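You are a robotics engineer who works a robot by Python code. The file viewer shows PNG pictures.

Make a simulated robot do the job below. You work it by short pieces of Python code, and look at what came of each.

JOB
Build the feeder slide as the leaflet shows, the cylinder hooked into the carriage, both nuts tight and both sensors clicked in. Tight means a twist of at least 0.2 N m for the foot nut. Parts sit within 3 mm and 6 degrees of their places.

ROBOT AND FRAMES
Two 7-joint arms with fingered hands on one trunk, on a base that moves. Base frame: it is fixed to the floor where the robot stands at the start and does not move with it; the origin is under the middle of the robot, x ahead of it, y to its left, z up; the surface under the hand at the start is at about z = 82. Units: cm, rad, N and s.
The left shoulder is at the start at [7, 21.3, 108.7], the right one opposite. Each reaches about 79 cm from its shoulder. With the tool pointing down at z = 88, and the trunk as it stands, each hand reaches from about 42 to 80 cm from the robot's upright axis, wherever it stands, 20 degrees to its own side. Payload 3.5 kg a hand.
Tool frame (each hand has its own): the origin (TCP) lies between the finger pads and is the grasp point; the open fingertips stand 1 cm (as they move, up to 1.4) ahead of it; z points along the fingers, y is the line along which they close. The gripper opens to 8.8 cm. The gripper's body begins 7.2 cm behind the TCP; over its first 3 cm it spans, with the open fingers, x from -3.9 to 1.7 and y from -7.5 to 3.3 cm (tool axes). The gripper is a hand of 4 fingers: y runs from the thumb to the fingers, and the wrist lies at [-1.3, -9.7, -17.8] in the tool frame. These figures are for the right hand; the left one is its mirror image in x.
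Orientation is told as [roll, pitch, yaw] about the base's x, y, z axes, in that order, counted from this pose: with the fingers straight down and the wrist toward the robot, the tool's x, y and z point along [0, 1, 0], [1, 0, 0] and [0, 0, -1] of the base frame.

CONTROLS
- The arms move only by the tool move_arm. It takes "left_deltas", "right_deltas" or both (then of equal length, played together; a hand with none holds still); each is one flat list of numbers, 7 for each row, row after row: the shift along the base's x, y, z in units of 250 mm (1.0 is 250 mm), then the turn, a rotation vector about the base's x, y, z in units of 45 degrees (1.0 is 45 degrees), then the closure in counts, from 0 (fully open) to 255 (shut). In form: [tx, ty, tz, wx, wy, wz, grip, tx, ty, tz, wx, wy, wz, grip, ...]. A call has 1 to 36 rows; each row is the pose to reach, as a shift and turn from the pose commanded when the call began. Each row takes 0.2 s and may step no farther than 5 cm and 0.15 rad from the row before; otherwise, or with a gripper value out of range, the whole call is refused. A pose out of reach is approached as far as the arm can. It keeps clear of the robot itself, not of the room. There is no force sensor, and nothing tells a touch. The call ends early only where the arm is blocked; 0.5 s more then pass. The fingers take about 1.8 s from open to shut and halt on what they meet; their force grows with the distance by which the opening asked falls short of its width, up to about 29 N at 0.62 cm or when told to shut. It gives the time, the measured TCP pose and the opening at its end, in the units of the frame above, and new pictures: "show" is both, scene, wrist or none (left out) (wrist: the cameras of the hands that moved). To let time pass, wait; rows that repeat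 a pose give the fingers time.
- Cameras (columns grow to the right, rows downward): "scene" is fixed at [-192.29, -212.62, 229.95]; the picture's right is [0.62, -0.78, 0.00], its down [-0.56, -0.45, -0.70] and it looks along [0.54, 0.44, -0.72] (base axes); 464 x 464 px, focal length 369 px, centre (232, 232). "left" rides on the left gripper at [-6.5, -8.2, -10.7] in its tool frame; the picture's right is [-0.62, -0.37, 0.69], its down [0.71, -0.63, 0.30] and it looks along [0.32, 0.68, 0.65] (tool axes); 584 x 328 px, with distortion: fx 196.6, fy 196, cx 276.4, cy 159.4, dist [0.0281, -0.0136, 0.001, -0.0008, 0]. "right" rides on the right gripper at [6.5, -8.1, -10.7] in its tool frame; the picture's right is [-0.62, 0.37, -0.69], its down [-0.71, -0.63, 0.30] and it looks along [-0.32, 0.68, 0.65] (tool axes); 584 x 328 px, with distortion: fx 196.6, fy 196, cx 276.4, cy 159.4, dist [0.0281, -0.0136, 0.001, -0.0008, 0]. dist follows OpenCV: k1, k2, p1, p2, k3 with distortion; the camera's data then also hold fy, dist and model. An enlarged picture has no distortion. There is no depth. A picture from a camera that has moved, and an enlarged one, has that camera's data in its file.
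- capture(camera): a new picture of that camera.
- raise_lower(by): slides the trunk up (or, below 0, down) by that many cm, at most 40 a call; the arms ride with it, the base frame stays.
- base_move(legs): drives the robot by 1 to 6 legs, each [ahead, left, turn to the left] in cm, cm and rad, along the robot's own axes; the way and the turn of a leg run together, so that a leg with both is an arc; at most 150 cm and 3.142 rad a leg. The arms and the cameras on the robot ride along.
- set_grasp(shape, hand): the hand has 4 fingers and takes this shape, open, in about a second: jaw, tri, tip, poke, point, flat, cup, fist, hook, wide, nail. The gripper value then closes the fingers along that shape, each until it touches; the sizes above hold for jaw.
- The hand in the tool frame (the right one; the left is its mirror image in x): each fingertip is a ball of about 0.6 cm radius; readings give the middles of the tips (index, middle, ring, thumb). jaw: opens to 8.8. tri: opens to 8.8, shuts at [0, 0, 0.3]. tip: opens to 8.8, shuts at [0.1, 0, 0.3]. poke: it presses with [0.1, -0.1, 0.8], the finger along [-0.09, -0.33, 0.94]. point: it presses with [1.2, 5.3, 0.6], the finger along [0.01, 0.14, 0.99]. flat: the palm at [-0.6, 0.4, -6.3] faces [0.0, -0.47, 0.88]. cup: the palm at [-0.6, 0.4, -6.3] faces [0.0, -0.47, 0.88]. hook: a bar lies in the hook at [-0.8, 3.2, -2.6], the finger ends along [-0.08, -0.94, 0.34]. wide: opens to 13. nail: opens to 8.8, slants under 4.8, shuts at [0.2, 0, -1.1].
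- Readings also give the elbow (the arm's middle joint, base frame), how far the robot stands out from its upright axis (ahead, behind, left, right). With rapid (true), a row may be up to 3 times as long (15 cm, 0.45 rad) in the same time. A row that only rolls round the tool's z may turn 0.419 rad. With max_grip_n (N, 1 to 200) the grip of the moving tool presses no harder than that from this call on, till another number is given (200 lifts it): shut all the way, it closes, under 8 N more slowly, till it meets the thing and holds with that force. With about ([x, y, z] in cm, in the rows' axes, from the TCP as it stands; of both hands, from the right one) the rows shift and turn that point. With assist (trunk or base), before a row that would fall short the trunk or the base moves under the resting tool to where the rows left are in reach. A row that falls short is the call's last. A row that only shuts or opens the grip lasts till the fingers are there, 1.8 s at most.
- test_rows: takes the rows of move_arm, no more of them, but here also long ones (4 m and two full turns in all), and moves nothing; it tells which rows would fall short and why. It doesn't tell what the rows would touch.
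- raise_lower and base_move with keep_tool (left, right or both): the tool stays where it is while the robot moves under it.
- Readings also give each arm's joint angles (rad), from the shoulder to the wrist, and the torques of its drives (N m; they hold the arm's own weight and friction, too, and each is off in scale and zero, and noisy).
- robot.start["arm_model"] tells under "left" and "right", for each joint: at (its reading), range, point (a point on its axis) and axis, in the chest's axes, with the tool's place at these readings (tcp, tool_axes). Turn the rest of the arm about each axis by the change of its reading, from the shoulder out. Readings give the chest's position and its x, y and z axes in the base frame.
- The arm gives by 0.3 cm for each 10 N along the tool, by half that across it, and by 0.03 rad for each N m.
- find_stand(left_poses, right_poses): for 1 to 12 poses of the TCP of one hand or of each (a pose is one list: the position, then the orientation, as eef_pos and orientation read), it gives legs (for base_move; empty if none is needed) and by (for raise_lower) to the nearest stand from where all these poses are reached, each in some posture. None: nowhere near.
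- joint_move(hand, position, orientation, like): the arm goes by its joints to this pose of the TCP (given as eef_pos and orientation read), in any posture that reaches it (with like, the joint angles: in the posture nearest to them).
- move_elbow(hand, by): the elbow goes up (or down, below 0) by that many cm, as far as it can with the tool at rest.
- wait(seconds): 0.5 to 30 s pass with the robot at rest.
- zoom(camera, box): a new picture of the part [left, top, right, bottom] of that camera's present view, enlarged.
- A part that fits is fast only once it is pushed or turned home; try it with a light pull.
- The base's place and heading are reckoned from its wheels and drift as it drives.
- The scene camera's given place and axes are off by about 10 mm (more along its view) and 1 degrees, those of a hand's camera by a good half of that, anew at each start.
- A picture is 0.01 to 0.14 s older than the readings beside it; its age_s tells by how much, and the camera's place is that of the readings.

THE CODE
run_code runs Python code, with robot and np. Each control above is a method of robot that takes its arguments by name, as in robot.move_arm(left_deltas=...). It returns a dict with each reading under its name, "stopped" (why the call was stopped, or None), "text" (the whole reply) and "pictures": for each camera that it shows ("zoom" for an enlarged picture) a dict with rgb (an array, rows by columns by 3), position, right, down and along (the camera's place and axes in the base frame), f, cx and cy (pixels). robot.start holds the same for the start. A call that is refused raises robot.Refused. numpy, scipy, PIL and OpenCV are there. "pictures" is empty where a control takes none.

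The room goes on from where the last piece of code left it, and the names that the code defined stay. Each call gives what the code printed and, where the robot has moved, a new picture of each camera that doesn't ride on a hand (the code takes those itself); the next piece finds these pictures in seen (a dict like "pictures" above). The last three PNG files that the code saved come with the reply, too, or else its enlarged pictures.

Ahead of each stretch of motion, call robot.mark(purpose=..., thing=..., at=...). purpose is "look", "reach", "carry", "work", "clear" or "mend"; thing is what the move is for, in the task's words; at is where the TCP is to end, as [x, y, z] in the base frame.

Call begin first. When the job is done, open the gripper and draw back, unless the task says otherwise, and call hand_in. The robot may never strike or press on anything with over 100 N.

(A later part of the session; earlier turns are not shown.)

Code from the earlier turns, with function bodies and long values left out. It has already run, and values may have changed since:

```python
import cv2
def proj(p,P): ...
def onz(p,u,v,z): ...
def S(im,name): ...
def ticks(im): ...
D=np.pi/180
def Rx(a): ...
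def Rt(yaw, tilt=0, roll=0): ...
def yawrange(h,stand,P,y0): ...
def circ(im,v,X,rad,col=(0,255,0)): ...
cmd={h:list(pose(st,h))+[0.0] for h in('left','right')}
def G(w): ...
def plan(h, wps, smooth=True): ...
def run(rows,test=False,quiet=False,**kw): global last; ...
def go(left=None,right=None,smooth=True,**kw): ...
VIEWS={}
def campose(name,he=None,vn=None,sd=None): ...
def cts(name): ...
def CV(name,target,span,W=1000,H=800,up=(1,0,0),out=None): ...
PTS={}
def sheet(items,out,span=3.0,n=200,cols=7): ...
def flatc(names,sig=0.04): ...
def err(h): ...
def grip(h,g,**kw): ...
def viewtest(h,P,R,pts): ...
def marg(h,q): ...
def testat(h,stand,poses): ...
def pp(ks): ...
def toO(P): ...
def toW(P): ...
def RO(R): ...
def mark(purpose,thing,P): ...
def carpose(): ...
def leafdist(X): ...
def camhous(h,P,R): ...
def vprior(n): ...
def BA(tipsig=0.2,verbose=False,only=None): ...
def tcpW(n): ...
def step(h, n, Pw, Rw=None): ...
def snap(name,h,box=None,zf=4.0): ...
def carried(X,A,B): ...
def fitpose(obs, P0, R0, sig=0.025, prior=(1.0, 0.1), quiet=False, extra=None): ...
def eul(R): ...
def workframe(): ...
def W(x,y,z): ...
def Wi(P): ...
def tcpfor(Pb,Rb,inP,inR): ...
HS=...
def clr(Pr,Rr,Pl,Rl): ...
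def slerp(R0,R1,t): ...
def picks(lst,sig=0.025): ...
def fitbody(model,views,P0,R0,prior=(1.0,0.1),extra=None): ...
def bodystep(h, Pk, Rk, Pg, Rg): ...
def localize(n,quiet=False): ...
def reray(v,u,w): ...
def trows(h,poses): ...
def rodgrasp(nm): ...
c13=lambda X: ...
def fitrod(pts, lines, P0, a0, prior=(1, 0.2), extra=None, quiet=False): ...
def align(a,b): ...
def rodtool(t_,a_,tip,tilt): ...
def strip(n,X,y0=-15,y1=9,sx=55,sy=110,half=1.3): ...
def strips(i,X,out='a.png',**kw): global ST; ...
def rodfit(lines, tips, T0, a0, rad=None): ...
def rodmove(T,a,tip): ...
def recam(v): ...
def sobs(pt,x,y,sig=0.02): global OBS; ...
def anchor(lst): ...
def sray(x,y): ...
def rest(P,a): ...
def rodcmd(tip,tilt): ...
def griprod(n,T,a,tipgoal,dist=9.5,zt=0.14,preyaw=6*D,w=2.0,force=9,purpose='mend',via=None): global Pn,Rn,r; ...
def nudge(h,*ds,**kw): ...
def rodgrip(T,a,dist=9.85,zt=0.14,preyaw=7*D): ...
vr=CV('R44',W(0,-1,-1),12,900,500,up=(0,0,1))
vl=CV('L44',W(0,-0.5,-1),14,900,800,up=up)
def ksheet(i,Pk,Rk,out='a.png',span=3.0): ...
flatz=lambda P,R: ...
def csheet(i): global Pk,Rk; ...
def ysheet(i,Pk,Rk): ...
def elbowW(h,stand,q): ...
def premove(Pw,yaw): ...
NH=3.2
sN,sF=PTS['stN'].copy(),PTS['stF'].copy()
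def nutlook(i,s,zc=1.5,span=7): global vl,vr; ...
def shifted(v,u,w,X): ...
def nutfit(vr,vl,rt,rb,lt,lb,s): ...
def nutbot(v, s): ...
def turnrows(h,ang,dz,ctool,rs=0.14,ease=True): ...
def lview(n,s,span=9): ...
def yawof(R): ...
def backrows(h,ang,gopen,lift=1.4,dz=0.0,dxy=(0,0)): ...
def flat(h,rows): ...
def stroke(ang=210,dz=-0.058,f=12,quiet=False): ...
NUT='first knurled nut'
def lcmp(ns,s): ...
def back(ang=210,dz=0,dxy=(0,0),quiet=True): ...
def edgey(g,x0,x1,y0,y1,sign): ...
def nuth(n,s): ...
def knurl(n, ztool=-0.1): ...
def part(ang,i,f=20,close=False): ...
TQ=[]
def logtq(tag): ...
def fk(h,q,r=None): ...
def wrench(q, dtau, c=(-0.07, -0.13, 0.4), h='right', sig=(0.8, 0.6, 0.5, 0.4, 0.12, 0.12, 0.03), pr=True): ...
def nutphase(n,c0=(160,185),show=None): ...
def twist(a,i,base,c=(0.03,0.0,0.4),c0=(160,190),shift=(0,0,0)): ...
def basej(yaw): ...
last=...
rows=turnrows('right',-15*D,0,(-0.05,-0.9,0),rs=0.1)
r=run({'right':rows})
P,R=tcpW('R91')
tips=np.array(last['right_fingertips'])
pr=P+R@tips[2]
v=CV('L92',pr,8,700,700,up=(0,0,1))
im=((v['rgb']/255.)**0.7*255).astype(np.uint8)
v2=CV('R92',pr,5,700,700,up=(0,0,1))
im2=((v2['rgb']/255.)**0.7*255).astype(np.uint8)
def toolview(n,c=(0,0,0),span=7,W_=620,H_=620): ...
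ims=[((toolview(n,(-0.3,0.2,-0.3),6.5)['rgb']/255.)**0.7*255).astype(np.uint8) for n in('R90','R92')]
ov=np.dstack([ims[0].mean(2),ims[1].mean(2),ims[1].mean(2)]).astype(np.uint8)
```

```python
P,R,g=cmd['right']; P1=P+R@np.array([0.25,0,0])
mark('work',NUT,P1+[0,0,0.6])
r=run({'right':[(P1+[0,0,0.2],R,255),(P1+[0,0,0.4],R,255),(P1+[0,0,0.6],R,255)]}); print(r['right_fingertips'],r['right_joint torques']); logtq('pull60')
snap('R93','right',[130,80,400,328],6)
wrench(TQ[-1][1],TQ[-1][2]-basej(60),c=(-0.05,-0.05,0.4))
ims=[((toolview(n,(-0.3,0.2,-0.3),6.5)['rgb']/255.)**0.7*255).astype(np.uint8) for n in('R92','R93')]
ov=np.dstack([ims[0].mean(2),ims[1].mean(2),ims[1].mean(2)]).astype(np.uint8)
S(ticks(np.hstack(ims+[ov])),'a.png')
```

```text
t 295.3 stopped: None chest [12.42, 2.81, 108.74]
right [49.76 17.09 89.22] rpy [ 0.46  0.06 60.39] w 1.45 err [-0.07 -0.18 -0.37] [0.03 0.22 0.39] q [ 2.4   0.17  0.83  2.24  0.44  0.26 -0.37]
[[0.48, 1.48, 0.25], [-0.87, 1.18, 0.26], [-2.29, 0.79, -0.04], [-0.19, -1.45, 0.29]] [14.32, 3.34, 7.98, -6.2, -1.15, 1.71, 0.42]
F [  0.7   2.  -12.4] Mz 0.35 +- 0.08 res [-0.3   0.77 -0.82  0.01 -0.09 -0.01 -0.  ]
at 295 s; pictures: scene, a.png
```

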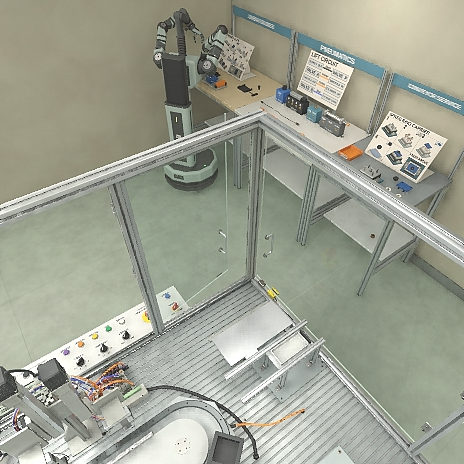

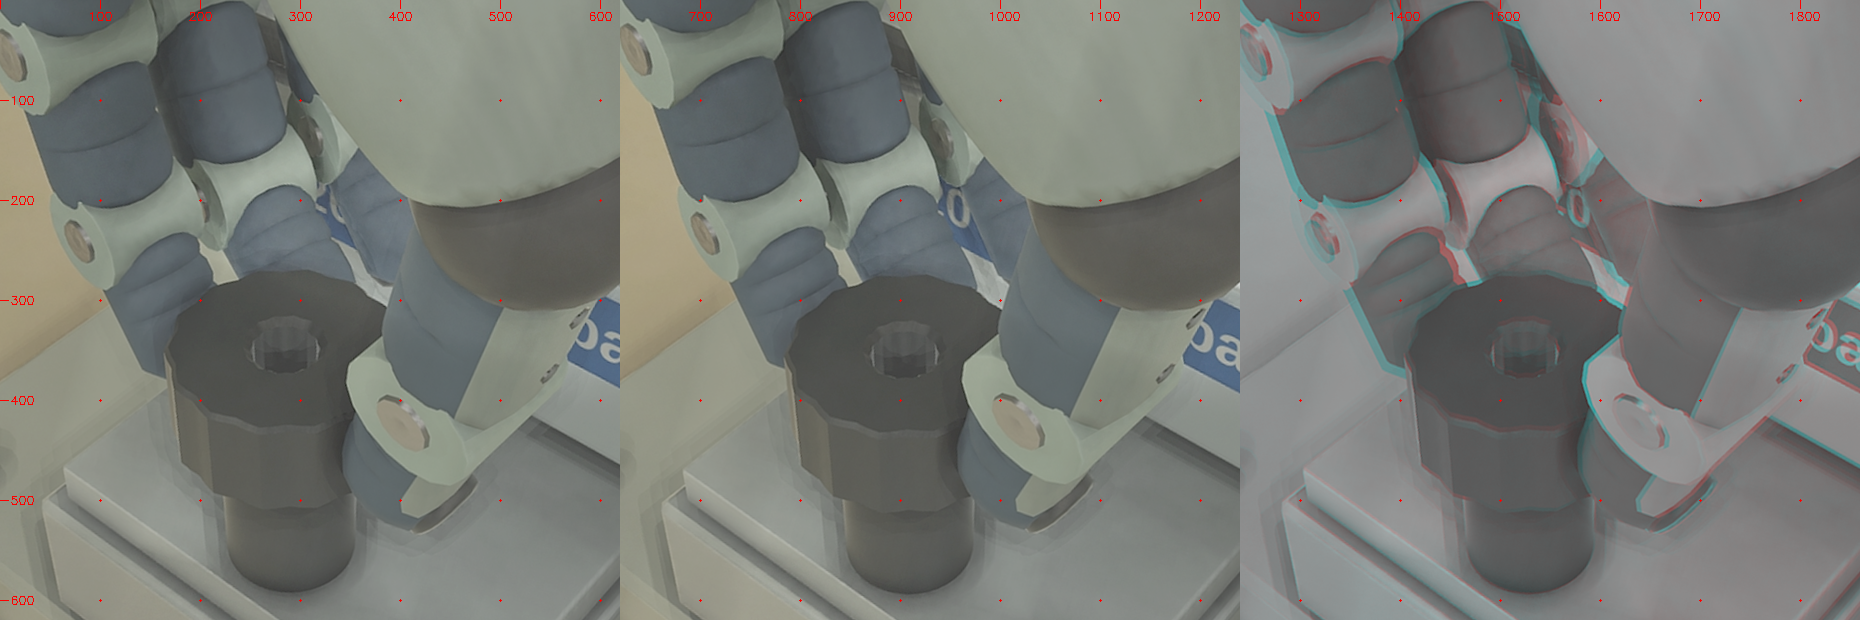

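```python
import linecache
src=''.join(linecache.cache['code9'][2]); i=src.index('def fk('); j=src.index('def ik(')
exec(src[i:j],globals())
def wrench(q,dtau,c=(-0.07,-0.13,0.4),h='right',sig=(0.8,0.6,0.5,0.4,0.12,0.12,0.03),pr=True):
    T,A,pts,ax=fk(h,q,True); C=T+A@np.array(c)
    J=np.array([np.r_[A.T@np.cross(ax[i],C-pts[i])/100,A.T@ax[i]] for i in range(7)])
    sig=np.array(sig)+0.06*np.abs(dtau); M=np.vstack([J/sig[:,None],np.array([[0,0,0,1/0.08,0,0],[0,0,0,0,1/0.08,0]])]); b=np.r_[dtau/sig,0,0]
    x=np.linalg.lstsq(M,b,rcond=None)[0]; sd=np.sqrt(np.diag(np.linalg.inv(M.T@M)))
    if pr: print('F',x[:3].round(1),'Mz %.2f +- %.2f'%(x[5],sd[5]),'res',((M@x-b)[:7]*sig).round(2))
    return x
wrench(TQ[-1][1],TQ[-1][2]-basej(60),c=(-0.05,-0.05,0.4))
st3=(12.85,2.77,0.331,108.75)
print('nutF',yawrange('right',st3,PTS['nutF'],30*D),'stud',yawrange('right',st3,sF+[0,0,1.5],60*D))
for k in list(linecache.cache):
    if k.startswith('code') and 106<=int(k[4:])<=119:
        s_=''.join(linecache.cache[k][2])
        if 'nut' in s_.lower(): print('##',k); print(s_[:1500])
```

```text
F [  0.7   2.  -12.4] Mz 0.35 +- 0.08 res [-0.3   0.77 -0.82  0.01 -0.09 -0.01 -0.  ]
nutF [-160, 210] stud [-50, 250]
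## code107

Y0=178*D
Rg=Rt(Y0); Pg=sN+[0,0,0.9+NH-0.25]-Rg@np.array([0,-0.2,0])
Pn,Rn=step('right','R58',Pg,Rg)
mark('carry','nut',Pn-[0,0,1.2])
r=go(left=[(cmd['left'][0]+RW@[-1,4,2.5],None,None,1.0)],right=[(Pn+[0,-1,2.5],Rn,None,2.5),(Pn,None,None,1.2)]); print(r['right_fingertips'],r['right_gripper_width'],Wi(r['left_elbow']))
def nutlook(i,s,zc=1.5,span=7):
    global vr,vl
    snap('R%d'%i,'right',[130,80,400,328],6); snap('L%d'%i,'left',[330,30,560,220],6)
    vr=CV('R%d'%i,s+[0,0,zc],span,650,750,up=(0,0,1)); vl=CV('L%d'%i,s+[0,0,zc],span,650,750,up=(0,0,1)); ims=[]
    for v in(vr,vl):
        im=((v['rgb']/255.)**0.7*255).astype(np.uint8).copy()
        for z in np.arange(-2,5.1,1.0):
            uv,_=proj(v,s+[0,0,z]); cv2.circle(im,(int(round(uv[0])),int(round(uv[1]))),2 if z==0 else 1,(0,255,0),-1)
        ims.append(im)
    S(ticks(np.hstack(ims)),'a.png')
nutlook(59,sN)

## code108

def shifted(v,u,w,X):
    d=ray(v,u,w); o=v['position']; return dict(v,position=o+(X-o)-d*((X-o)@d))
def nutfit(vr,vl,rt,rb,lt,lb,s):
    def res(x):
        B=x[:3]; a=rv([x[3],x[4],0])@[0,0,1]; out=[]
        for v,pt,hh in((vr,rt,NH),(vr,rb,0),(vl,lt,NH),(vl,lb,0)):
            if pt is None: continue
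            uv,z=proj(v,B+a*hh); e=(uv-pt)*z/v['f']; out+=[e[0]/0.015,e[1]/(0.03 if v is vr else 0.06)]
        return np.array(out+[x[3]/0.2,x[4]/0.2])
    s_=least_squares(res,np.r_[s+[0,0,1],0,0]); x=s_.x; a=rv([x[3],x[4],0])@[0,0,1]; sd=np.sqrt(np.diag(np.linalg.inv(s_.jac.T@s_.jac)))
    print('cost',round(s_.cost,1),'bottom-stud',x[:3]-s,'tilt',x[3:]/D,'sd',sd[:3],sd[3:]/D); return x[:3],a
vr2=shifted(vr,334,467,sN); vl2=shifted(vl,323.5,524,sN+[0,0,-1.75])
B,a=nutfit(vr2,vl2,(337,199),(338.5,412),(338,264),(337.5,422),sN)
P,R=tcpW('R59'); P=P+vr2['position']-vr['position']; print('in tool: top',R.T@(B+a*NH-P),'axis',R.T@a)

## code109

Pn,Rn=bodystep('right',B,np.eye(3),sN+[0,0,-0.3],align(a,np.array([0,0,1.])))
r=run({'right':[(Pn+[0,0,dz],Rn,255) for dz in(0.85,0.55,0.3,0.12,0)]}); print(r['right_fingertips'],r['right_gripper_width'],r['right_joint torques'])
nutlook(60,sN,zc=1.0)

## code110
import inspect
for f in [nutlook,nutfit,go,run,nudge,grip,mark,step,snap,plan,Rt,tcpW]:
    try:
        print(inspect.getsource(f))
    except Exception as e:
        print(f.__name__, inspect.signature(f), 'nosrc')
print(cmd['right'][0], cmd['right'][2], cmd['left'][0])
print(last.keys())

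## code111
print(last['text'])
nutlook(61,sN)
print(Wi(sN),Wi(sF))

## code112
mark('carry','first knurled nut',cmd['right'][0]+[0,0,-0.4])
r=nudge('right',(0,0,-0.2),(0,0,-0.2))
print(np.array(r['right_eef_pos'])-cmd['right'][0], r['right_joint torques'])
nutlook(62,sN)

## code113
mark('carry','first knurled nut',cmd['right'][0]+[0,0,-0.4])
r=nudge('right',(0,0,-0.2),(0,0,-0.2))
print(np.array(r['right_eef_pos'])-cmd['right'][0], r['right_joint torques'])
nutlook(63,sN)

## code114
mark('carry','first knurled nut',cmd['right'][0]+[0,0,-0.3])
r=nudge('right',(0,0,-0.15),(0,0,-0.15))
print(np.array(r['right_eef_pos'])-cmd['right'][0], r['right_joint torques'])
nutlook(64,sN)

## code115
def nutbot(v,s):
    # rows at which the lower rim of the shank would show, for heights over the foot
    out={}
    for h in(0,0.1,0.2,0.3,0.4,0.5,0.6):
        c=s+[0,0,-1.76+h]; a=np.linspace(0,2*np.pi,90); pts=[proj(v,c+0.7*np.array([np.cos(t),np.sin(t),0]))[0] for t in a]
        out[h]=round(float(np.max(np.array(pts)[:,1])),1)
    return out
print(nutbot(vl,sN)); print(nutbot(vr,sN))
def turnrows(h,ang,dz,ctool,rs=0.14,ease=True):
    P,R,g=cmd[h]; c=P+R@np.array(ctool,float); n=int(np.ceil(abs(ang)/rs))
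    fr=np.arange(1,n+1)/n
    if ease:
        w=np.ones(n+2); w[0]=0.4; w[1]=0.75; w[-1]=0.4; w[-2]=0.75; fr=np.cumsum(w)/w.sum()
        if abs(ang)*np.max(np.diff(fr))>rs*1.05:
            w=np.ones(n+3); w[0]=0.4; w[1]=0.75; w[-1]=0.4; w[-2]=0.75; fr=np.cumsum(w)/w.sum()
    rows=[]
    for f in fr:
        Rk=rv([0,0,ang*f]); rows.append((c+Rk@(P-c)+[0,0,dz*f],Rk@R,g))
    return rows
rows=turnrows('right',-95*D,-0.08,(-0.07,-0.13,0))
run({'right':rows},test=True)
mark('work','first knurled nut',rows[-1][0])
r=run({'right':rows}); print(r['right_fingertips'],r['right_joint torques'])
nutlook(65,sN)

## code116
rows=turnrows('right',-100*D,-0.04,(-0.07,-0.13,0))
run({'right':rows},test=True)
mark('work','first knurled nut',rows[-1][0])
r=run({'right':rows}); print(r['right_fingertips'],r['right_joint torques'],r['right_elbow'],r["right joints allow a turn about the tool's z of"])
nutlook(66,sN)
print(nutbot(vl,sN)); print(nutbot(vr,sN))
at 295 s; pictures: none, as the robot has not moved
```

```python
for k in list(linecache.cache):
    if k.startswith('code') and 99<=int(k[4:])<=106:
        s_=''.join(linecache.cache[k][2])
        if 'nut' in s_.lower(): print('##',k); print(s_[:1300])
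best=[]
for n,V in VIEWS.items():
    try:
        o,C=campose(n); best.append((np.linalg.norm(o-PTS['nutF']),n))
    except Exception as e: pass
best.sort(); print(best[:8])
```

```text
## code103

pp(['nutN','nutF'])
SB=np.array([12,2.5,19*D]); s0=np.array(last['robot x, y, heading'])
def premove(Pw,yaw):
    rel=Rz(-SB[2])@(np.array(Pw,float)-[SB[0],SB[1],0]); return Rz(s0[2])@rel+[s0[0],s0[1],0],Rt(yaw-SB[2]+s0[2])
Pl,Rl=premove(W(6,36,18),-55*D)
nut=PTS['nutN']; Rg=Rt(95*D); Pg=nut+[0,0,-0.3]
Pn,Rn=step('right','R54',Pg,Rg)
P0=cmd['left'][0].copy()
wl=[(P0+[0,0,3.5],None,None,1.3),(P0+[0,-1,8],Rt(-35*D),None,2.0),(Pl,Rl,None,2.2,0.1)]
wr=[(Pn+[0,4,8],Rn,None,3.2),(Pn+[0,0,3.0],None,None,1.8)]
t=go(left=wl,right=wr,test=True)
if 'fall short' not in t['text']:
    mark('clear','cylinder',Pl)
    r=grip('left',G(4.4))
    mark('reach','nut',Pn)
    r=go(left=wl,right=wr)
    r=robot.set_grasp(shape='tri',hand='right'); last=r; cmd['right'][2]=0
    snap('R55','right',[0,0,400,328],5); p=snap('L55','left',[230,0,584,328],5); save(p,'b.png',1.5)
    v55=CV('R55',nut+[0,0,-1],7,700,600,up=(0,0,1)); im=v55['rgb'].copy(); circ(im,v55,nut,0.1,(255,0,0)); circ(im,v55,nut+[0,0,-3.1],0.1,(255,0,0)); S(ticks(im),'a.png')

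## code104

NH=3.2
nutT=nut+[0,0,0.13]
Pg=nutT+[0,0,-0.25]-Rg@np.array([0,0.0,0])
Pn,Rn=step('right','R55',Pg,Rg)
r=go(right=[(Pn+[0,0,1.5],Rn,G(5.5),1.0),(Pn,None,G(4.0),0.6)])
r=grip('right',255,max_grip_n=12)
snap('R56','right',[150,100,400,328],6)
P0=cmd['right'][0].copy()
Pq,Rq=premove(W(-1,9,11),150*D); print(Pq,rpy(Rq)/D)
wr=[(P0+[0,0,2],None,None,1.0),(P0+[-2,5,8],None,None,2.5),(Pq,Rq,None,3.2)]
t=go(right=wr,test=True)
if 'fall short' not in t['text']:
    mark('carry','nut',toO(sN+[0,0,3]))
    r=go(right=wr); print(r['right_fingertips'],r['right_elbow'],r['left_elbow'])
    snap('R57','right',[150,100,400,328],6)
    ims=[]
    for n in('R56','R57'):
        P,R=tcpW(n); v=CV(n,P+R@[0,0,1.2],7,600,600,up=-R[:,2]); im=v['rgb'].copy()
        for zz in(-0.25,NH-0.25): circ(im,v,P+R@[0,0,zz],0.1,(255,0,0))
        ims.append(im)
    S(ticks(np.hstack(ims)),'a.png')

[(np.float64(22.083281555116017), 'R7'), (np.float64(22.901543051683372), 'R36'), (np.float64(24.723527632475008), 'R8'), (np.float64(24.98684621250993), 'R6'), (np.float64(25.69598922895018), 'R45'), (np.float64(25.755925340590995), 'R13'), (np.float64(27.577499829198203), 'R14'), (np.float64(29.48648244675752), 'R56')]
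at 295 s; pictures: none, as the robot has not moved
```

```python
ims=[]
for n in('R36','R55','R7'):
    v=CV(n,PTS['nutF']+[0,0,-1],45,600,600,up=(0,0,1)); im=v['rgb'].copy(); circ(im,v,PTS['nutF'],0.3,(255,0,0)); ims.append(im)
S(ticks(np.hstack(ims)),'a.png')
```

```text
at 295 s; pictures: a.png
```

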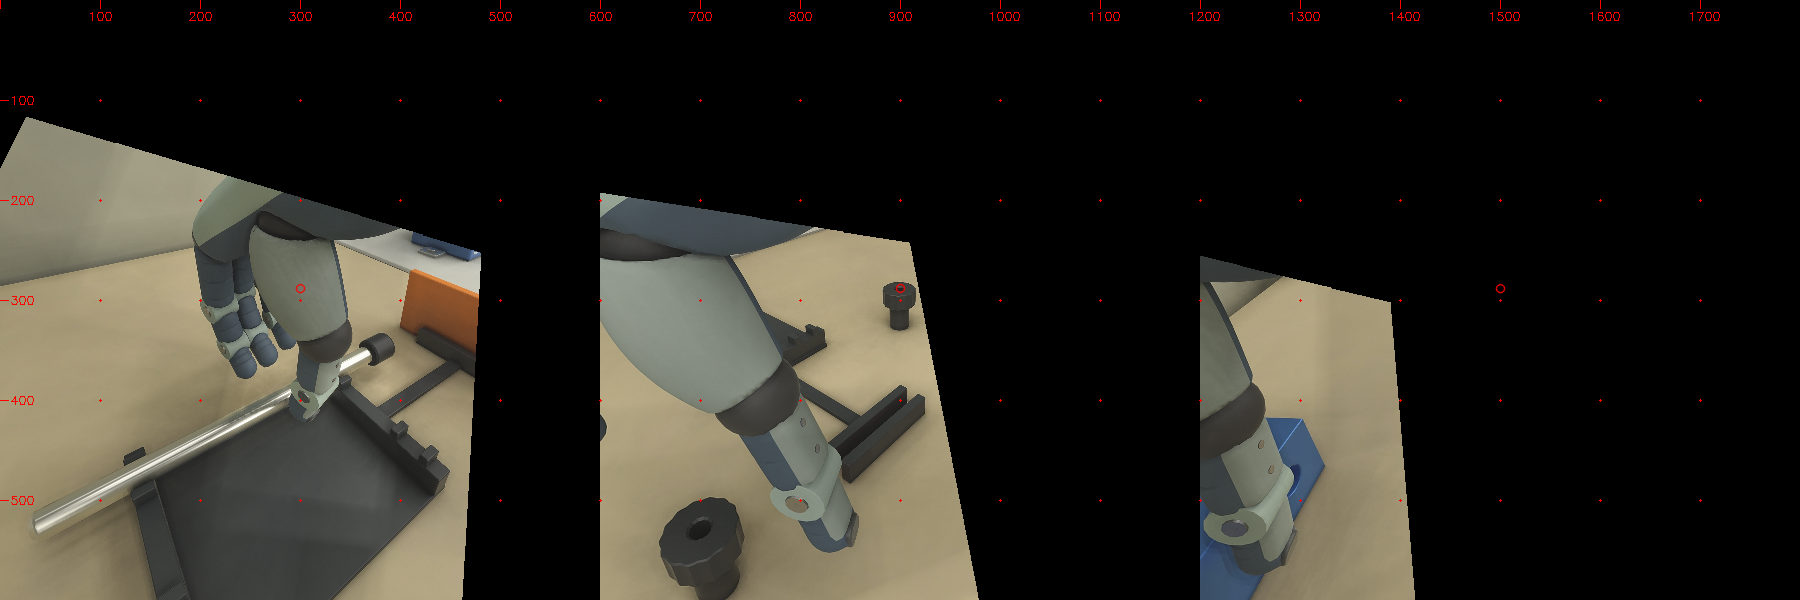

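```python
HSL=HS*[-1,1,1,1]
FT=np.array([[0,-2.8,0,0.9],[0,2.8,0,1.2],[2.4,2.8,0,1.0],[0,-3.5,-3,1.3]])
def hh(Pr,Rr,Pl,Rl):
    A_=np.vstack([HS,FT*[-1,1,1,1]]); B_=np.vstack([HSL,FT])
    a=Pr+A_[:,:3]@Rr.T; b=Pl+B_[:,:3]@Rl.T
    return round(float((np.linalg.norm(a[:,None]-b[None],axis=2)-A_[:,3:]-B_[:,3][None]).min()),1)
Pl,Rl=cmd['left'][:2]
print('near',[(y,hh(toO(sN)+[0,0,1.5],Rt(y*D),Pl,Rl)) for y in(178,193,208,220,228)])
for d in([0,0,0],[0,5,0],[-3,5,0],[-5,6,2]):
    print(d,[(y,hh(toO(sF)+[0,0,2.5],Rt(y*D),Pl+d,Rl)) for y in(150,178,195,210,220,230)])
print([round(min(leafdist(toO(sF)+[0,0,1.3]+Rt(y*D)@s_[:3])-s_[3] for s_ in HS),1) for y in range(-50,240,20)])
```

```text
near [(178, 6.1), (193, 4.6), (208, 4.3), (220, 4.7), (228, 5.4)]
[0, 0, 0] [(150, 10.8), (178, 6.3), (195, 3.5), (210, 1.3), (220, 0.2), (230, -0.3)]
[0, 5, 0] [(150, 15.3), (178, 11.2), (195, 8.4), (210, 6.1), (220, 5.0), (230, 4.2)]
[-3, 5, 0] [(150, 15.0), (178, 11.8), (195, 9.0), (210, 6.5), (220, 5.1), (230, 3.9)]
[-5, 6, 2] [(150, 16.8), (178, 13.8), (195, 11.0), (210, 8.6), (220, 7.1), (230, 5.8)]
[np.float64(16.1), np.float64(15.7), np.float64(15.6), np.float64(15.9), np.float64(16.7), np.float64(17.7), np.float64(18.8), np.float64(19.0), np.float64(17.5), np.float64(15.8), np.float64(15.0), np.float64(14.4), np.float64(13.2), np.float64(13.1), np.float64(14.2)]
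at 295 s; pictures: none, as the robot has not moved
```

```python
P0,R0,_=cmd['right']; nutT=PTS['nutF']+[0,0,0.13]; Rg=Rt(80*D); Pg=nutT+[0,0,-0.25]-Rg@np.array([0,-0.05,0])
Pn=toO(Pg)+[0.12,0.04,-0.12]; Rn=RO(Rg)
wr=[(P0+[0,0,2.2],None,G(3.0),1.1),(P0+[2,-4,6],None,G(5),2.5),(Pn+[-2,8,10],Rn,G(8),4.0),(Pn+[0,0,3.0],None,0,2.2)]
wl=[(cmd['left'][0]+[0,5,0],None,None,0.8)]
t=go(left=wl,right=wr,test=True)
if 'fall short' not in t['text']:
    mark('clear',NUT,P0+[0,0,2.2])
    r=grip('right',G(2.6)); print(r['right_joint torques']); logtq('open60')
    NUT='second knurled nut'; mark('reach',NUT,Pn)
    r=go(left=wl,right=wr); print(r['right_elbow'],r['left_elbow'])
    r=robot.set_grasp(shape='tri',hand='right'); last=r; cmd['right'][2]=0
    snap('R94','right',[0,0,400,328],5); snap('L94','left',[300,20,560,240],6)
    v94=CV('R94',nutT+[0,0,-1],7,700,700,up=(0,0,1)); im=v94['rgb'].copy(); circ(im,v94,nutT,0.1,(255,0,0)); circ(im,v94,nutT+[0,0,-3.2],0.1,(255,0,0))
    v2=CV('L94',(sN+sF)/2,18,900,700,up=(0,0,1)); im2=v2['rgb'].copy(); circ(im2,v2,sF,0.1,(255,0,0)); circ(im2,v2,sN+[0,0,1.44],0.1,(255,0,0))
    S(ticks(np.hstack([im,im2])),'a.png')
    wrench(TQ[-2][1],TQ[-2][2]-TQ[-1][2],c=(0.1,-0.05,0.4)); wrench(TQ[-3][1],TQ[-3][2]-TQ[-1][2],c=(0.1,-0.05,0.4))
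```

```text
22 rows; every row is in reach
left fingertips at the last pose, as now bent (base frame): [[65.1, 33.2, 107.0], [66.3, 34.1, 107.0], [67.5, 34.9, 107.3], [62.2, 38.1, 107.1]]
right fingertips at the last pose, as now bent (base frame): [[65.8, -34.5, 87.6], [67.2, -35.0, 87.6], [68.5, -35.6, 87.9], [66.0, -37.5, 87.7]]
t 296.8 stopped: None chest [12.42, 2.75, 108.78]
right [49.69 17.19 89.61] rpy [ 0.46 -0.23 59.82] w 2.64 err [-0.14 -0.08  0.02] [ 0.28  0.07 -0.18] q [ 2.4   0.17  0.84  2.24  0.44  0.25 -0.35]
[[0.48, 1.78, 0.35], [-1.02, 1.79, 0.44], [-2.32, 1.72, -0.06], [-0.13, -2.13, 0.19]]
[10.41, 1.52, 4.68, -2.6, -0.2, 0.4, 0.05]
time: 299.4
left_eef_pos: [63.6, 31.64, 107.34]
left_orientation: [-0.005, 0.013, -0.991]
left_gripper_width: 4.38
left_shape: jaw
left_fingertips: [[-0.5, 2.8, 0.34], [0.93, 2.86, 0.3], [2.41, 2.83, -0.01], [-0.02, -2.81, 0.2]]
left_joint angles: [2.241, 0.349, 0.995, 1.03, 0.845, -1.031, -1.778]
left_joint torques: [16.27, -0.24, 4.73, -3.35, -0.57, 0.04, 0.34]
left_elbow: [31.33, 39.75, 125.28]
right_eef_pos: [52.1, 11.88, 95.42]
right_orientation: [0.005, 0.001, 1.056]
right_gripper_width: 5.41
right_shape: jaw
right_fingertips: [[0.51, 3.27, 0.29], [-1.05, 3.27, 0.24], [-2.31, 3.4, 0.06], [-0.05, -3.34, 0.22]]
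right_joint angles: [2.581, 0.421, 0.792, 2.299, 0.457, 0.044, -0.496]
right_joint torques: [9.49, -0.26, 5.27, -3.21, -0.32, 0.42, 0.11]
right_elbow: [44.43, -20.04, 131.41]
left joints allow a turn about the tool's z of: [0.698, -2.094]
right joints allow a turn about the tool's z of: [1.571, -2.793]
trunk travel left (down, up): [-65.1, 18.9]
robot x, y, heading: [11.95, 2.48, 0.333]
stands out: [62.6, 26.5, 36.8, 38.7]
chest position: [12.4, 2.59, 108.85]
chest axes: [[0.9463, 0.3231, -0.0031], [-0.3231, 0.9463, 0.0004], [0.0031, 0.0006, 1.0]]
stopped in row 7 (left hand): the arm was blocked; the commanded pose is now the measured one
t 299.4 stopped: stopped in row 7 (left hand): the arm was blocked; the commanded pose is now the measured one chest [12.4, 2.59, 108.85]
left [ 63.6   31.64 107.34] rpy [ -0.29   0.74 -56.78] w 4.38 err [0. 0. 0.] [0. 0. 0.] q [ 2.24  0.35  0.99  1.03  0.84 -1.03 -1.78]
right [52.1  11.88 95.42] rpy [ 0.29  0.06 60.5 ] w 5.41 err [0. 0. 0.] [0. 0. 0.] q [ 2.58  0.42  0.79  2.3   0.46  0.04 -0.5 ]
[44.43, -20.04, 131.41] [31.33, 39.75, 125.28]
F [  0.8   2.5 -11.3] Mz 0.28 +- 0.08 res [ 0.07  0.3  -0.48  0.41 -0.05  0.09 -0.  ]
F [-2.3  2.3  0.4] Mz 0.44 +- 0.08 res [-0.17  0.22 -0.05 -0.02 -0.01 -0.01 -0.  ]
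at 309 s; pictures: scene, a.png
```

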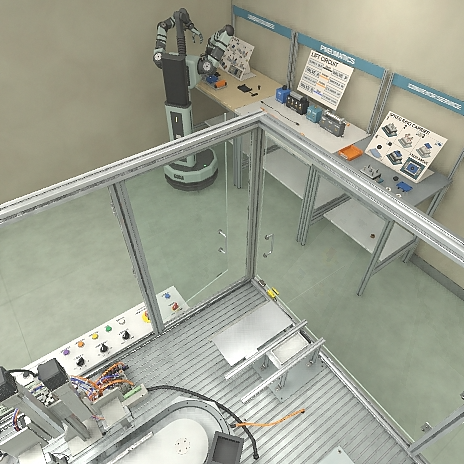

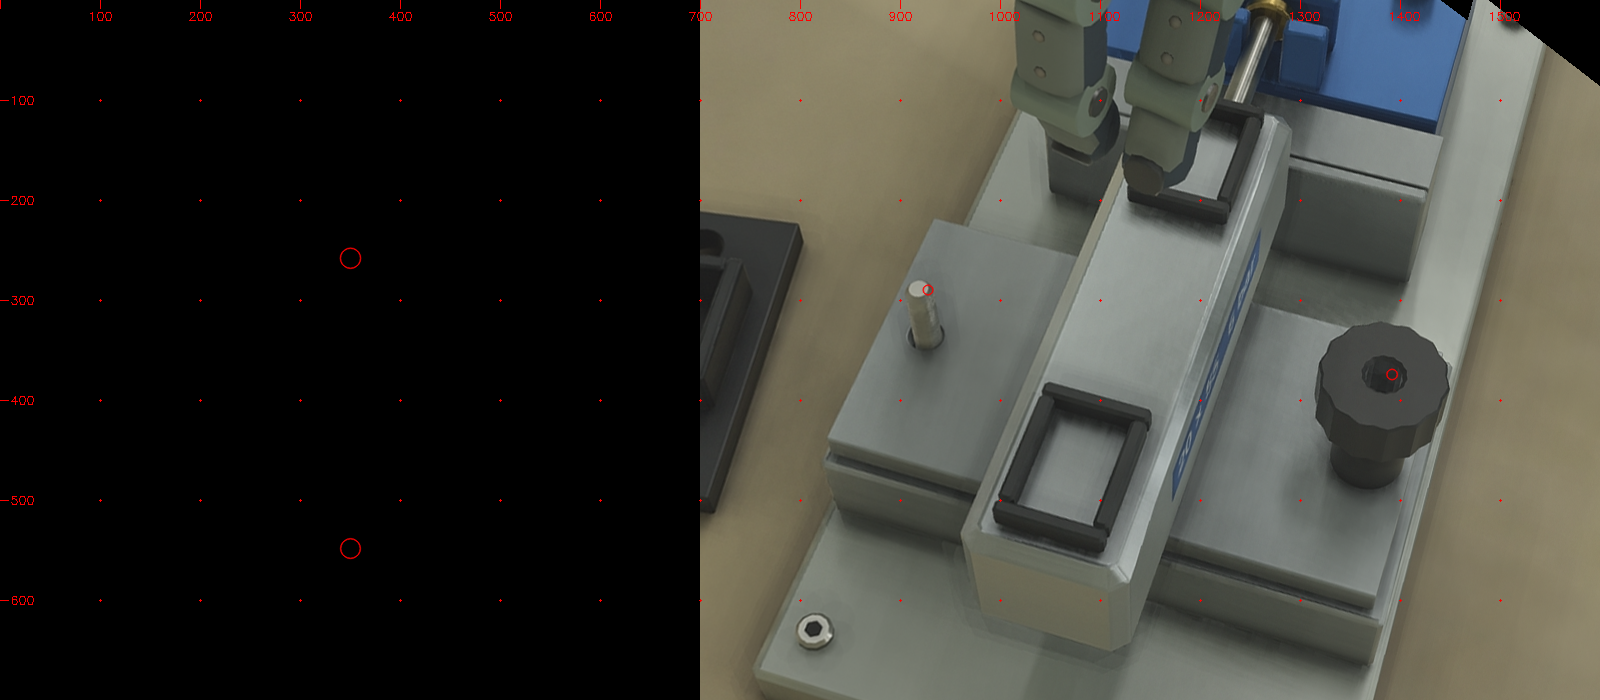

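```python
for h in('left','right'):
    q=np.array(last[h+'_joint angles']); T,A,pts,ax=fk(h,q,True); C=np.array(last['chest axes']).T
    print(h,[Wi(toW(np.array(last['chest position'])+C@p)).round(1) for p in pts[3:]])
r=robot.zoom(camera='scene',box=[150,0,270,120]); p=r['pictures']['zoom']; S(cv2.resize(p['rgb'],(900,900),interpolation=cv2.INTER_CUBIC),'a.png')
print(last['robot x, y, heading'],last['left_joint torques'],cmd['right'][0],cmd['left'][0])
```

```text
left [array([-28.4,  39.7,  38.7]), array([-6.8, 43.8, 42.5]), array([-1.9, 47.6, 38.7]), array([ 0.5, 45.5, 34.3])]
right [array([  0.5, -13.9,  44.7]), array([-3. ,  4.6, 32.6]), array([-2.2,  8.6, 26.7]), array([-1.4, 11.8, 22.3])]
[11.93, 2.45, 0.331] [15.94, -0.76, 4.42, -3.68, -0.68, -0.07, 0.32] [52.1  11.88 95.42] [ 63.6   31.64 107.34]
at 311 s; pictures: a.png
```

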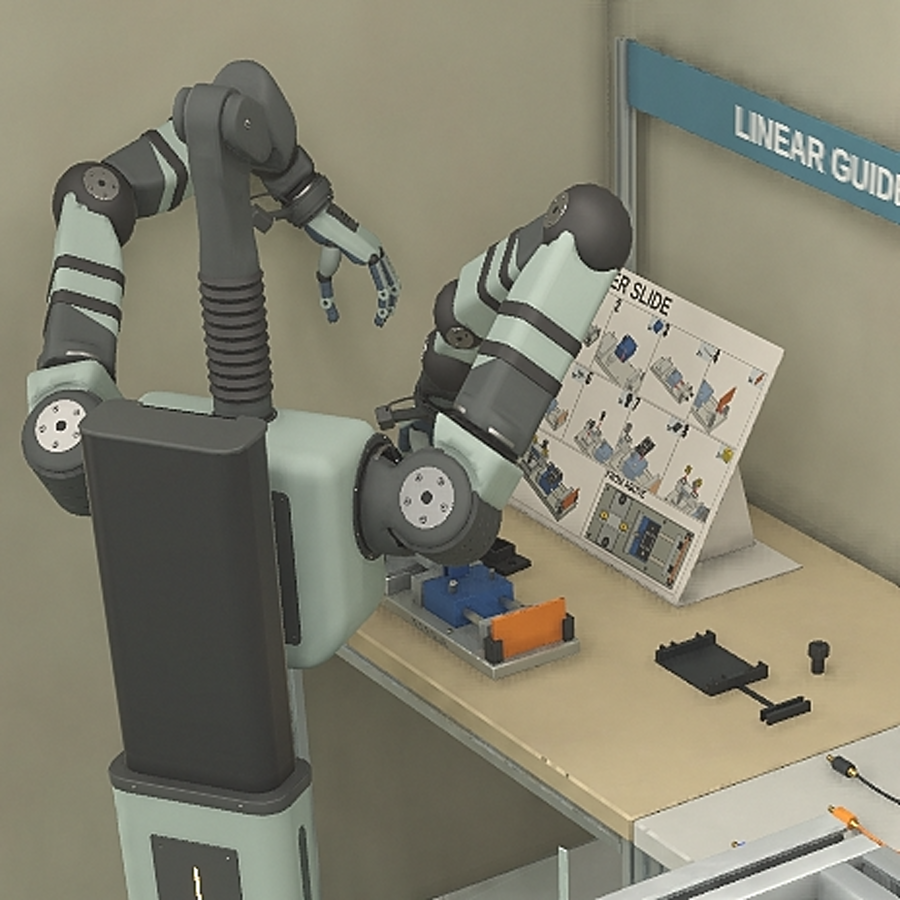

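```python
r=robot.wait(seconds=0.5); last=r; print(r['time'],r['robot x, y, heading'],r['left_eef_pos'],r['right_eef_pos'],r['right_fingertips'])
snap('R95','right',[60,40,460,328],5); snap('L95','left',[300,20,560,240],6)
it=[]
for n in('R95','L95'):
    for p in('stF','scrA','scrB','scrC','scrD','nsB','nsS','rbFR','rbNR','led1','blkTL'):
        v=CV(n,PTS[p],3,40,40)
        if (v['rgb'].sum(2)>0).mean()>0.9: it.append((n,p))
sheet(it,'a.png',3.0,200,7)
```

```text
313.0 [11.93, 2.45, 0.331] [63.6, 31.66, 107.31] [52.08, 11.9, 95.41] [[0.63, 4.94, 0.26], [-0.72, 4.94, 0.29], [-2.09, -0.6, -4.64], [-0.02, -5.01, 0.12]]
at 320 s; pictures: scene, a.png
```

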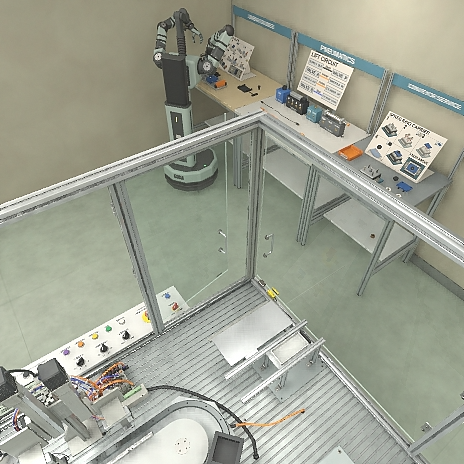

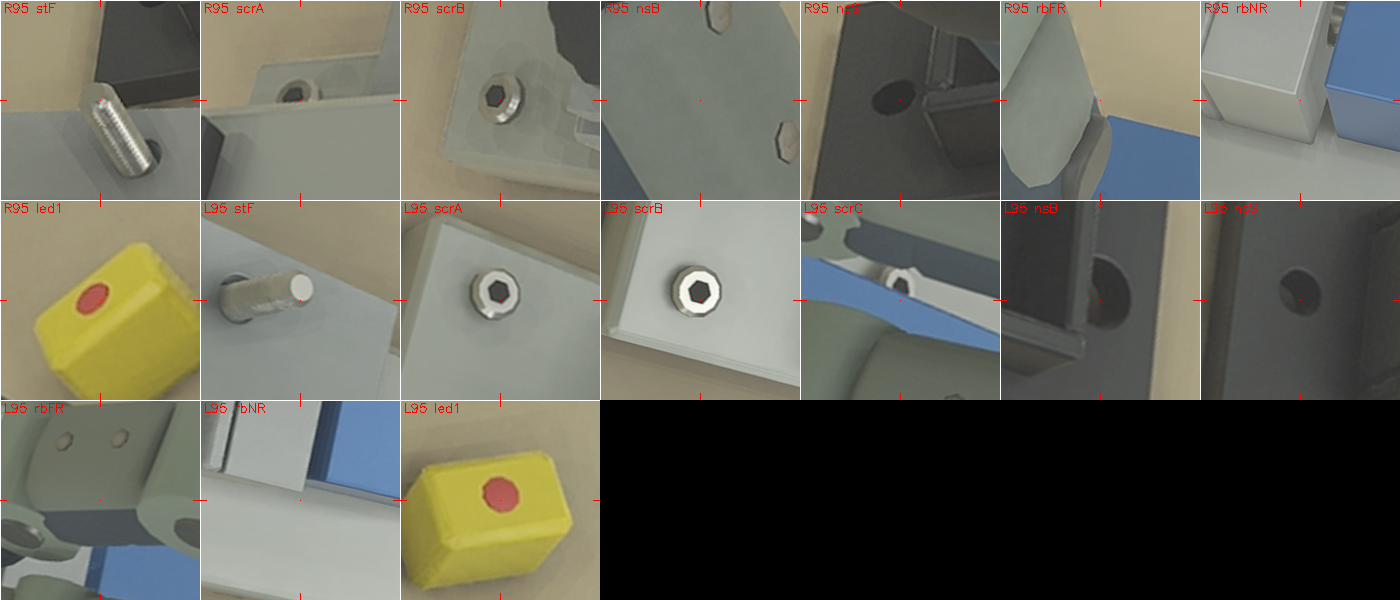

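```python
picks([(98,97),(496,96),(894,97),(92,298),(301,288),(498,291),(699,291),(1300,292),(501,494)])
localize('R95'); localize('L95')
wr=[(Pn+[-2,8,10],Rn,G(7),4.0),(Pn+[0,0,3.0],None,G(6),2.2)]
t=go(right=wr,test=True)
if 'fall short' not in t['text']:
    mark('reach',NUT,Pn)
    r=go(right=wr); print(r['right_elbow'],r['robot x, y, heading'])
    snap('R96','right',[100,40,400,328],6)
    v96=CV('R96',nutT+[0,0,-1],7,700,700,up=(0,0,1)); im=v96['rgb'].copy(); circ(im,v96,nutT,0.1,(255,0,0)); circ(im,v96,nutT+[0,0,-3.2],0.1,(255,0,0))
    S(ticks(im),'a.png')
```

```text
R95 res [0.03 0.01 0.01 0.02] [-0.06 -0.03 -0.02]
L95 res [0.05 0.03 0.02 0.01 0.03] [-0.14 -0.    0.03]
17 rows; every row is in reach
right fingertips at the last pose, as now bent (base frame): [[66.2, -30.9, 87.6], [67.6, -31.1, 87.5], [68.1, -36.9, 92.4], [65.2, -40.8, 87.7]]
t 327.1 stopped: None chest [12.48, 2.36, 108.72]
right [ 66.19 -35.92  87.81] rpy [ 0.11 -0.4  80.21] w 6.27 err [ 0.01 -0.   -0.01] [0.41 0.04 0.21] q [ 2.52  1.26  0.3   1.08  1.18 -1.01 -2.81]
[41.85, -39.42, 115.11] [11.93, 2.45, 0.331]
at 327 s; pictures: scene, a.png
```

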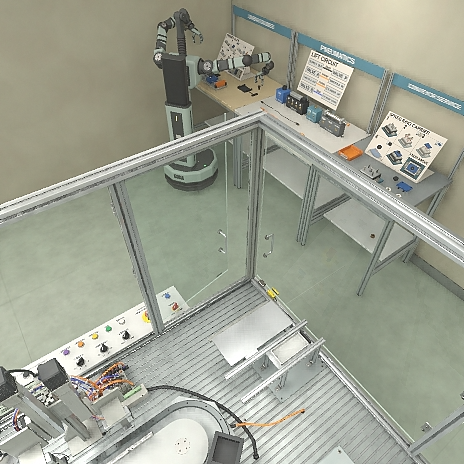

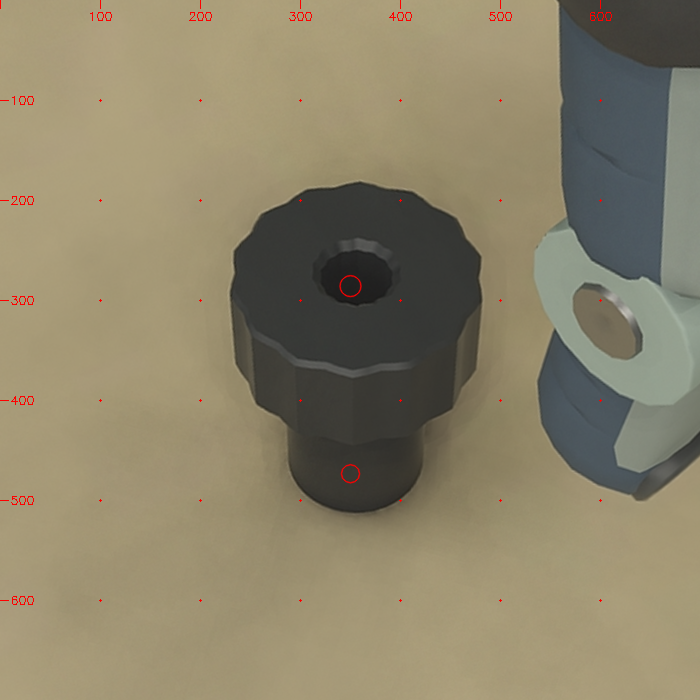

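```python
nT=onz(v96,356,272,nutT[2]+0.07); print(nT-nutT)
Pg=nT+[0,0,-0.2]-Rg@np.array([-0.03,-0.1,0])
Pn,Rn=step('right','R96',Pg,Rg)
mark('reach',NUT,Pn)
r=go(right=[(Pn+[0,0,1.5],Rn,G(4.8),1.0),(Pn,None,G(3.6),0.6)])
r=grip('right',255,max_grip_n=12)
snap('R97','right',[150,100,400,328],6)
P0=cmd['right'][0].copy()
ims=[toolview('R97',(0,0,1.2),7)['rgb'],toolview('R56',(0,0,1.2),7)['rgb']]; S(ticks(np.hstack(ims)),'a.png')
for Y0 in(200,210,220):
    Rs=RO(Rt(Y0*D)); Ps=toO(sF+[0,0,0.9+NH-0.2])-Rs@np.array([-0.05,-0.13,0])+[0.12,0.04,-0.12]
    wr=[(P0+[0,0,2],None,None,1.0),(P0+[-3,5,8],Rt(92*D),None,2.5),(Ps+[-2,-10,4],Rt((Y0-25)*D),None,3.0),(Ps+[0,-1,1.8],Rs,None,2.3),(Ps,None,None,1.0),(Ps-[0,0,2.6],None,None,2.6)]
    go(right=wr,test=True)
```

```text
[0.12 0.04 0.07]
t 328.8 stopped: None chest [12.49, 2.35, 108.72]
right [ 66.14 -35.89  85.01] rpy [ 0.23  0.46 79.81] w 3.46 err [-0.07 -0.02 -0.09] [-0.02  0.35  0.03] q [ 2.46  1.3   0.33  1.12  1.09 -0.96 -2.76]
t 330.1 stopped: None chest [12.5, 2.34, 108.72]
right [ 66.14 -35.91  84.99] rpy [ 0.23  0.46 79.76] w 2.03 err [-0.07 -0.04 -0.11] [-0.02  0.35 -0.03] q [ 2.46  1.3   0.33  1.12  1.09 -0.96 -2.76]
[[0.69, 1.44, 0.31], [-0.71, 1.57, 0.32], [-2.12, -0.61, -4.76], [-0.02, -1.57, 0.18]]
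28 rows; every row is in reach
right fingertips at the last pose, as now bent (base frame): [[57.5, 13.3, 88.8], [56.9, 14.5, 88.8], [58.5, 16.6, 93.9], [60.0, 14.9, 88.9]]
29 rows; every row is in reach
right fingertips at the last pose, as now bent (base frame): [[57.8, 13.1, 88.8], [56.9, 14.2, 88.8], [58.1, 16.5, 93.9], [59.9, 15.1, 88.9]]
30 rows; every row is in reach
right fingertips at the last pose, as now bent (base frame): [[58.0, 12.9, 88.8], [57.0, 13.9, 88.8], [57.8, 16.4, 93.9], [59.8, 15.3, 88.9]]
at 330 s; pictures: scene, a.png
```

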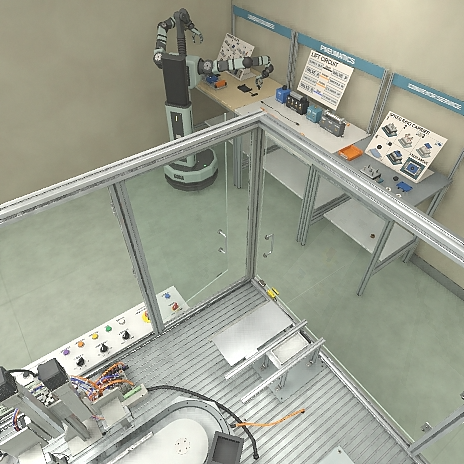

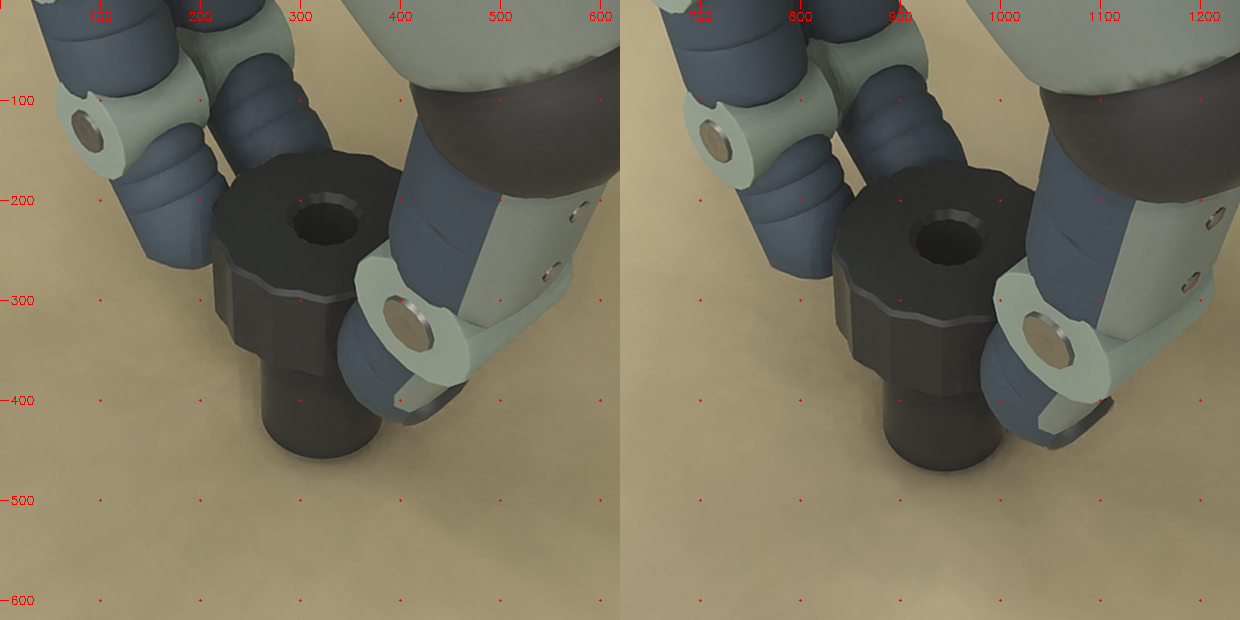

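```python
Y0=195
Rs=RO(Rt(Y0*D)); Ps=toO(sF+[0,0,0.9+NH-0.2])-Rs@np.array([-0.05,-0.08,0])+[0.1,0.04,-0.1]
wr=[(P0+[0,0,1.6],None,None,0.8),(P0+[-3,5,8],Rt(92*D),None,2.5),(Ps+[-2,-10,4],Rt((Y0-25)*D),None,3.0),(Ps+[0,-1,1.8],Rs,None,2.3),(Ps,None,None,1.0)]
rows=plan('right',wr)
dl=[min(leafdist(toW(p)+R_@s_[:3])-s_[3] for s_ in HS) for p,R_,g in rows]; dh=[hh(p,R_,*cmd['left'][:2]) for p,R_,g in rows]
print(np.round(min(dl),1),min(dh))
if min(dl)>4 and min(dh)>3:
    mark('carry',NUT,Ps-[0,0,2.2])
    r=run({'right':rows}); print(r['right_fingertips'],r['right_elbow'],r['right_joint torques'])
    def nutlook(i,s,zc=1.5,span=7):
        global vr,vl
        snap('R%d'%i,'right',[130,80,400,328],6); snap('L%d'%i,'left',[300,20,560,240],6)
        vr=CV('R%d'%i,s+[0,0,zc],span,650,750,up=(0,0,1)); vl=CV('L%d'%i,s+[0,0,zc],span,650,750,up=(0,0,1)); ims=[]
        for v in(vr,vl):
            im=((v['rgb']/255.)**0.7*255).astype(np.uint8).copy()
            for z in np.arange(-2,5.1,1.0):
                uv,_=proj(v,s+[0,0,z]); cv2.circle(im,(int(round(uv[0])),int(round(uv[1]))),2 if z==0 else 1,(0,255,0),-1)
            ims.append(im)
        S(ticks(np.hstack(ims)),'a.png')
    nutlook(98,sF)
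```

```text
11.3 4.0
t 336.5 stopped: None chest [12.51, 2.62, 108.6]
right [58.57 14.46 91.84] rpy [   0.11    0.   -164.95] w 1.68 err [-0.16  0.05  0.1 ] [-0.11 -0.03  0.04] q [ 2.11 -0.14  0.43  1.08 -0.03 -1.63 -2.6 ]
[[0.69, 1.31, 0.22], [-0.78, 1.47, 0.27], [-2.05, -0.28, -5.48], [-0.03, -1.56, 0.23]] [48.67, -1.75, 121.22] [15.66, 2.58, 2.66, -4.58, -0.23, -0.53, 0.0]
at 337 s; pictures: scene, a.png
```

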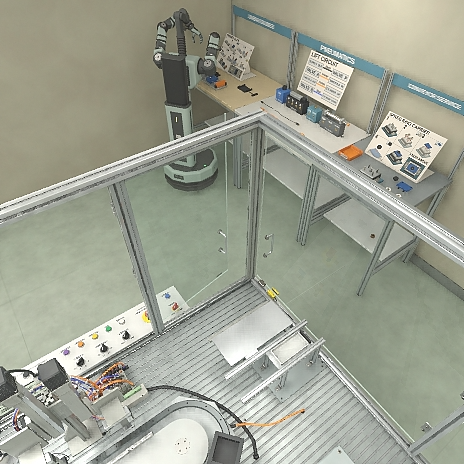

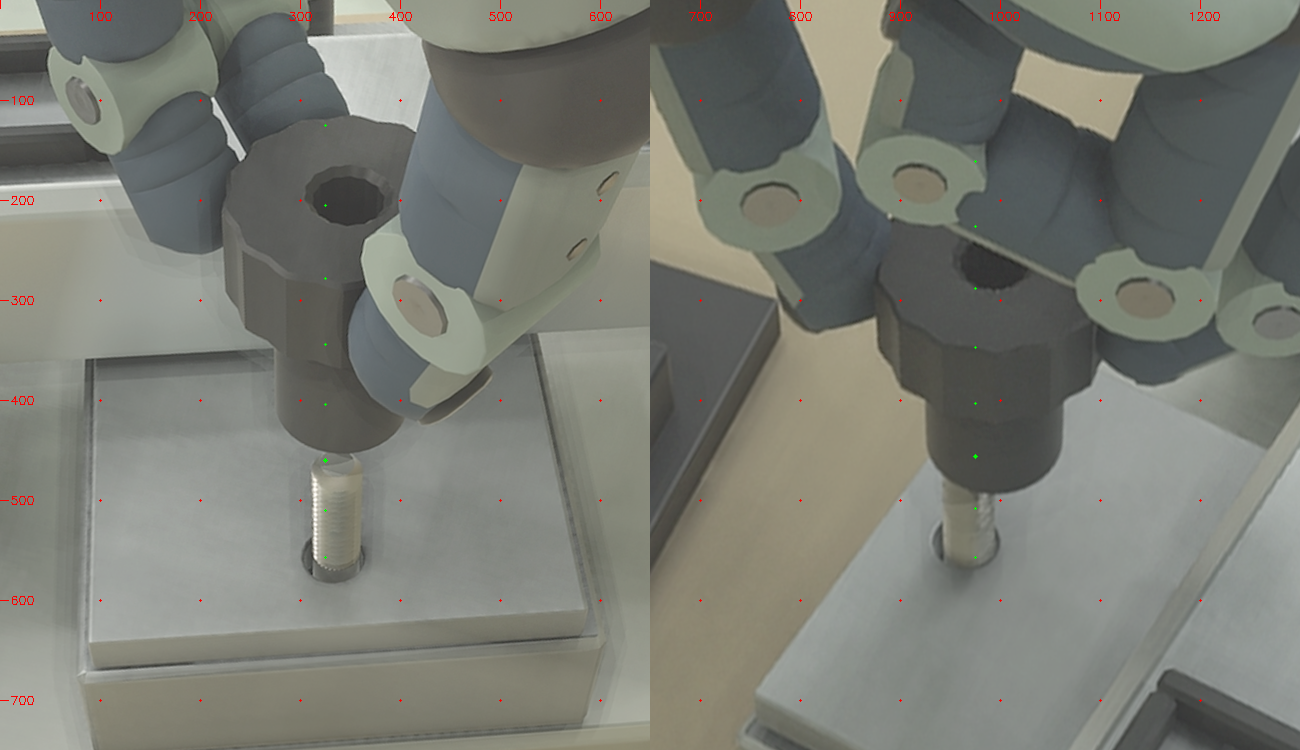

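```python
vr2=shifted(vr,337,464,sF); vl2=shifted(vl,318.5,545,sF+[0,0,-1.76])
B,a=nutfit(vr2,vl2,(348,196),(341.5,411),(343,262),(344,441),sF)
P,R=tcpW('R98'); P=P+vr2['position']-vr['position']; print('in tool: top',R.T@(B+a*NH-P),'axis',R.T@a, 'shift r',vr2['position']-vr['position'],'l',vl2['position']-vl['position'])
```

```text
cost 2.1 bottom-stud [-0.33  0.17  0.58] tilt [-0.97 -0.11] sd [0.02 0.02 0.03] [0.44 0.4 ]
in tool: top [-0.34  0.04  0.04] axis [-0.01 -0.   -1.  ] shift r [-0.09 -0.12  0.03] l [-0.07 -0.02 -0.  ]
at 337 s; pictures: none, as the robot has not moved
```

```python
Pn,Rn=bodystep('right',B,np.eye(3),sF+[-0.02,0.01,0.1],align(a*0.6+np.array([0,0,0.4]),np.array([0,0,1.])))
P0=cmd['right'][0]
mark('carry',NUT,Pn-[0,0,1.4])
r=run({'right':[(P0+(Pn-P0)*[0.6,0.6,0.2],Rn,255),(P0+(Pn-P0)*[1,1,0.6],Rn,255),(Pn,Rn,255)]}); print(r['right_fingertips'],r['right_joint torques'])
nutlook(99,sF,zc=1.0)
```

```text
t 337.4 stopped: None chest [12.52, 2.63, 108.6]
right [58.91 14.27 91.17] rpy [  -0.29   -0.29 -165.01] w 1.68 err [-0.13  0.05 -0.08] [-0.38  0.29 -0.01] q [ 2.09 -0.14  0.42  1.07 -0.04 -1.63 -2.61]
[[0.69, 1.31, 0.22], [-0.78, 1.47, 0.27], [-2.05, -0.28, -5.48], [-0.03, -1.56, 0.23]] [15.41, 1.75, 2.79, -4.82, -0.21, -0.36, 0.05]
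at 337 s; pictures: scene, a.png
```

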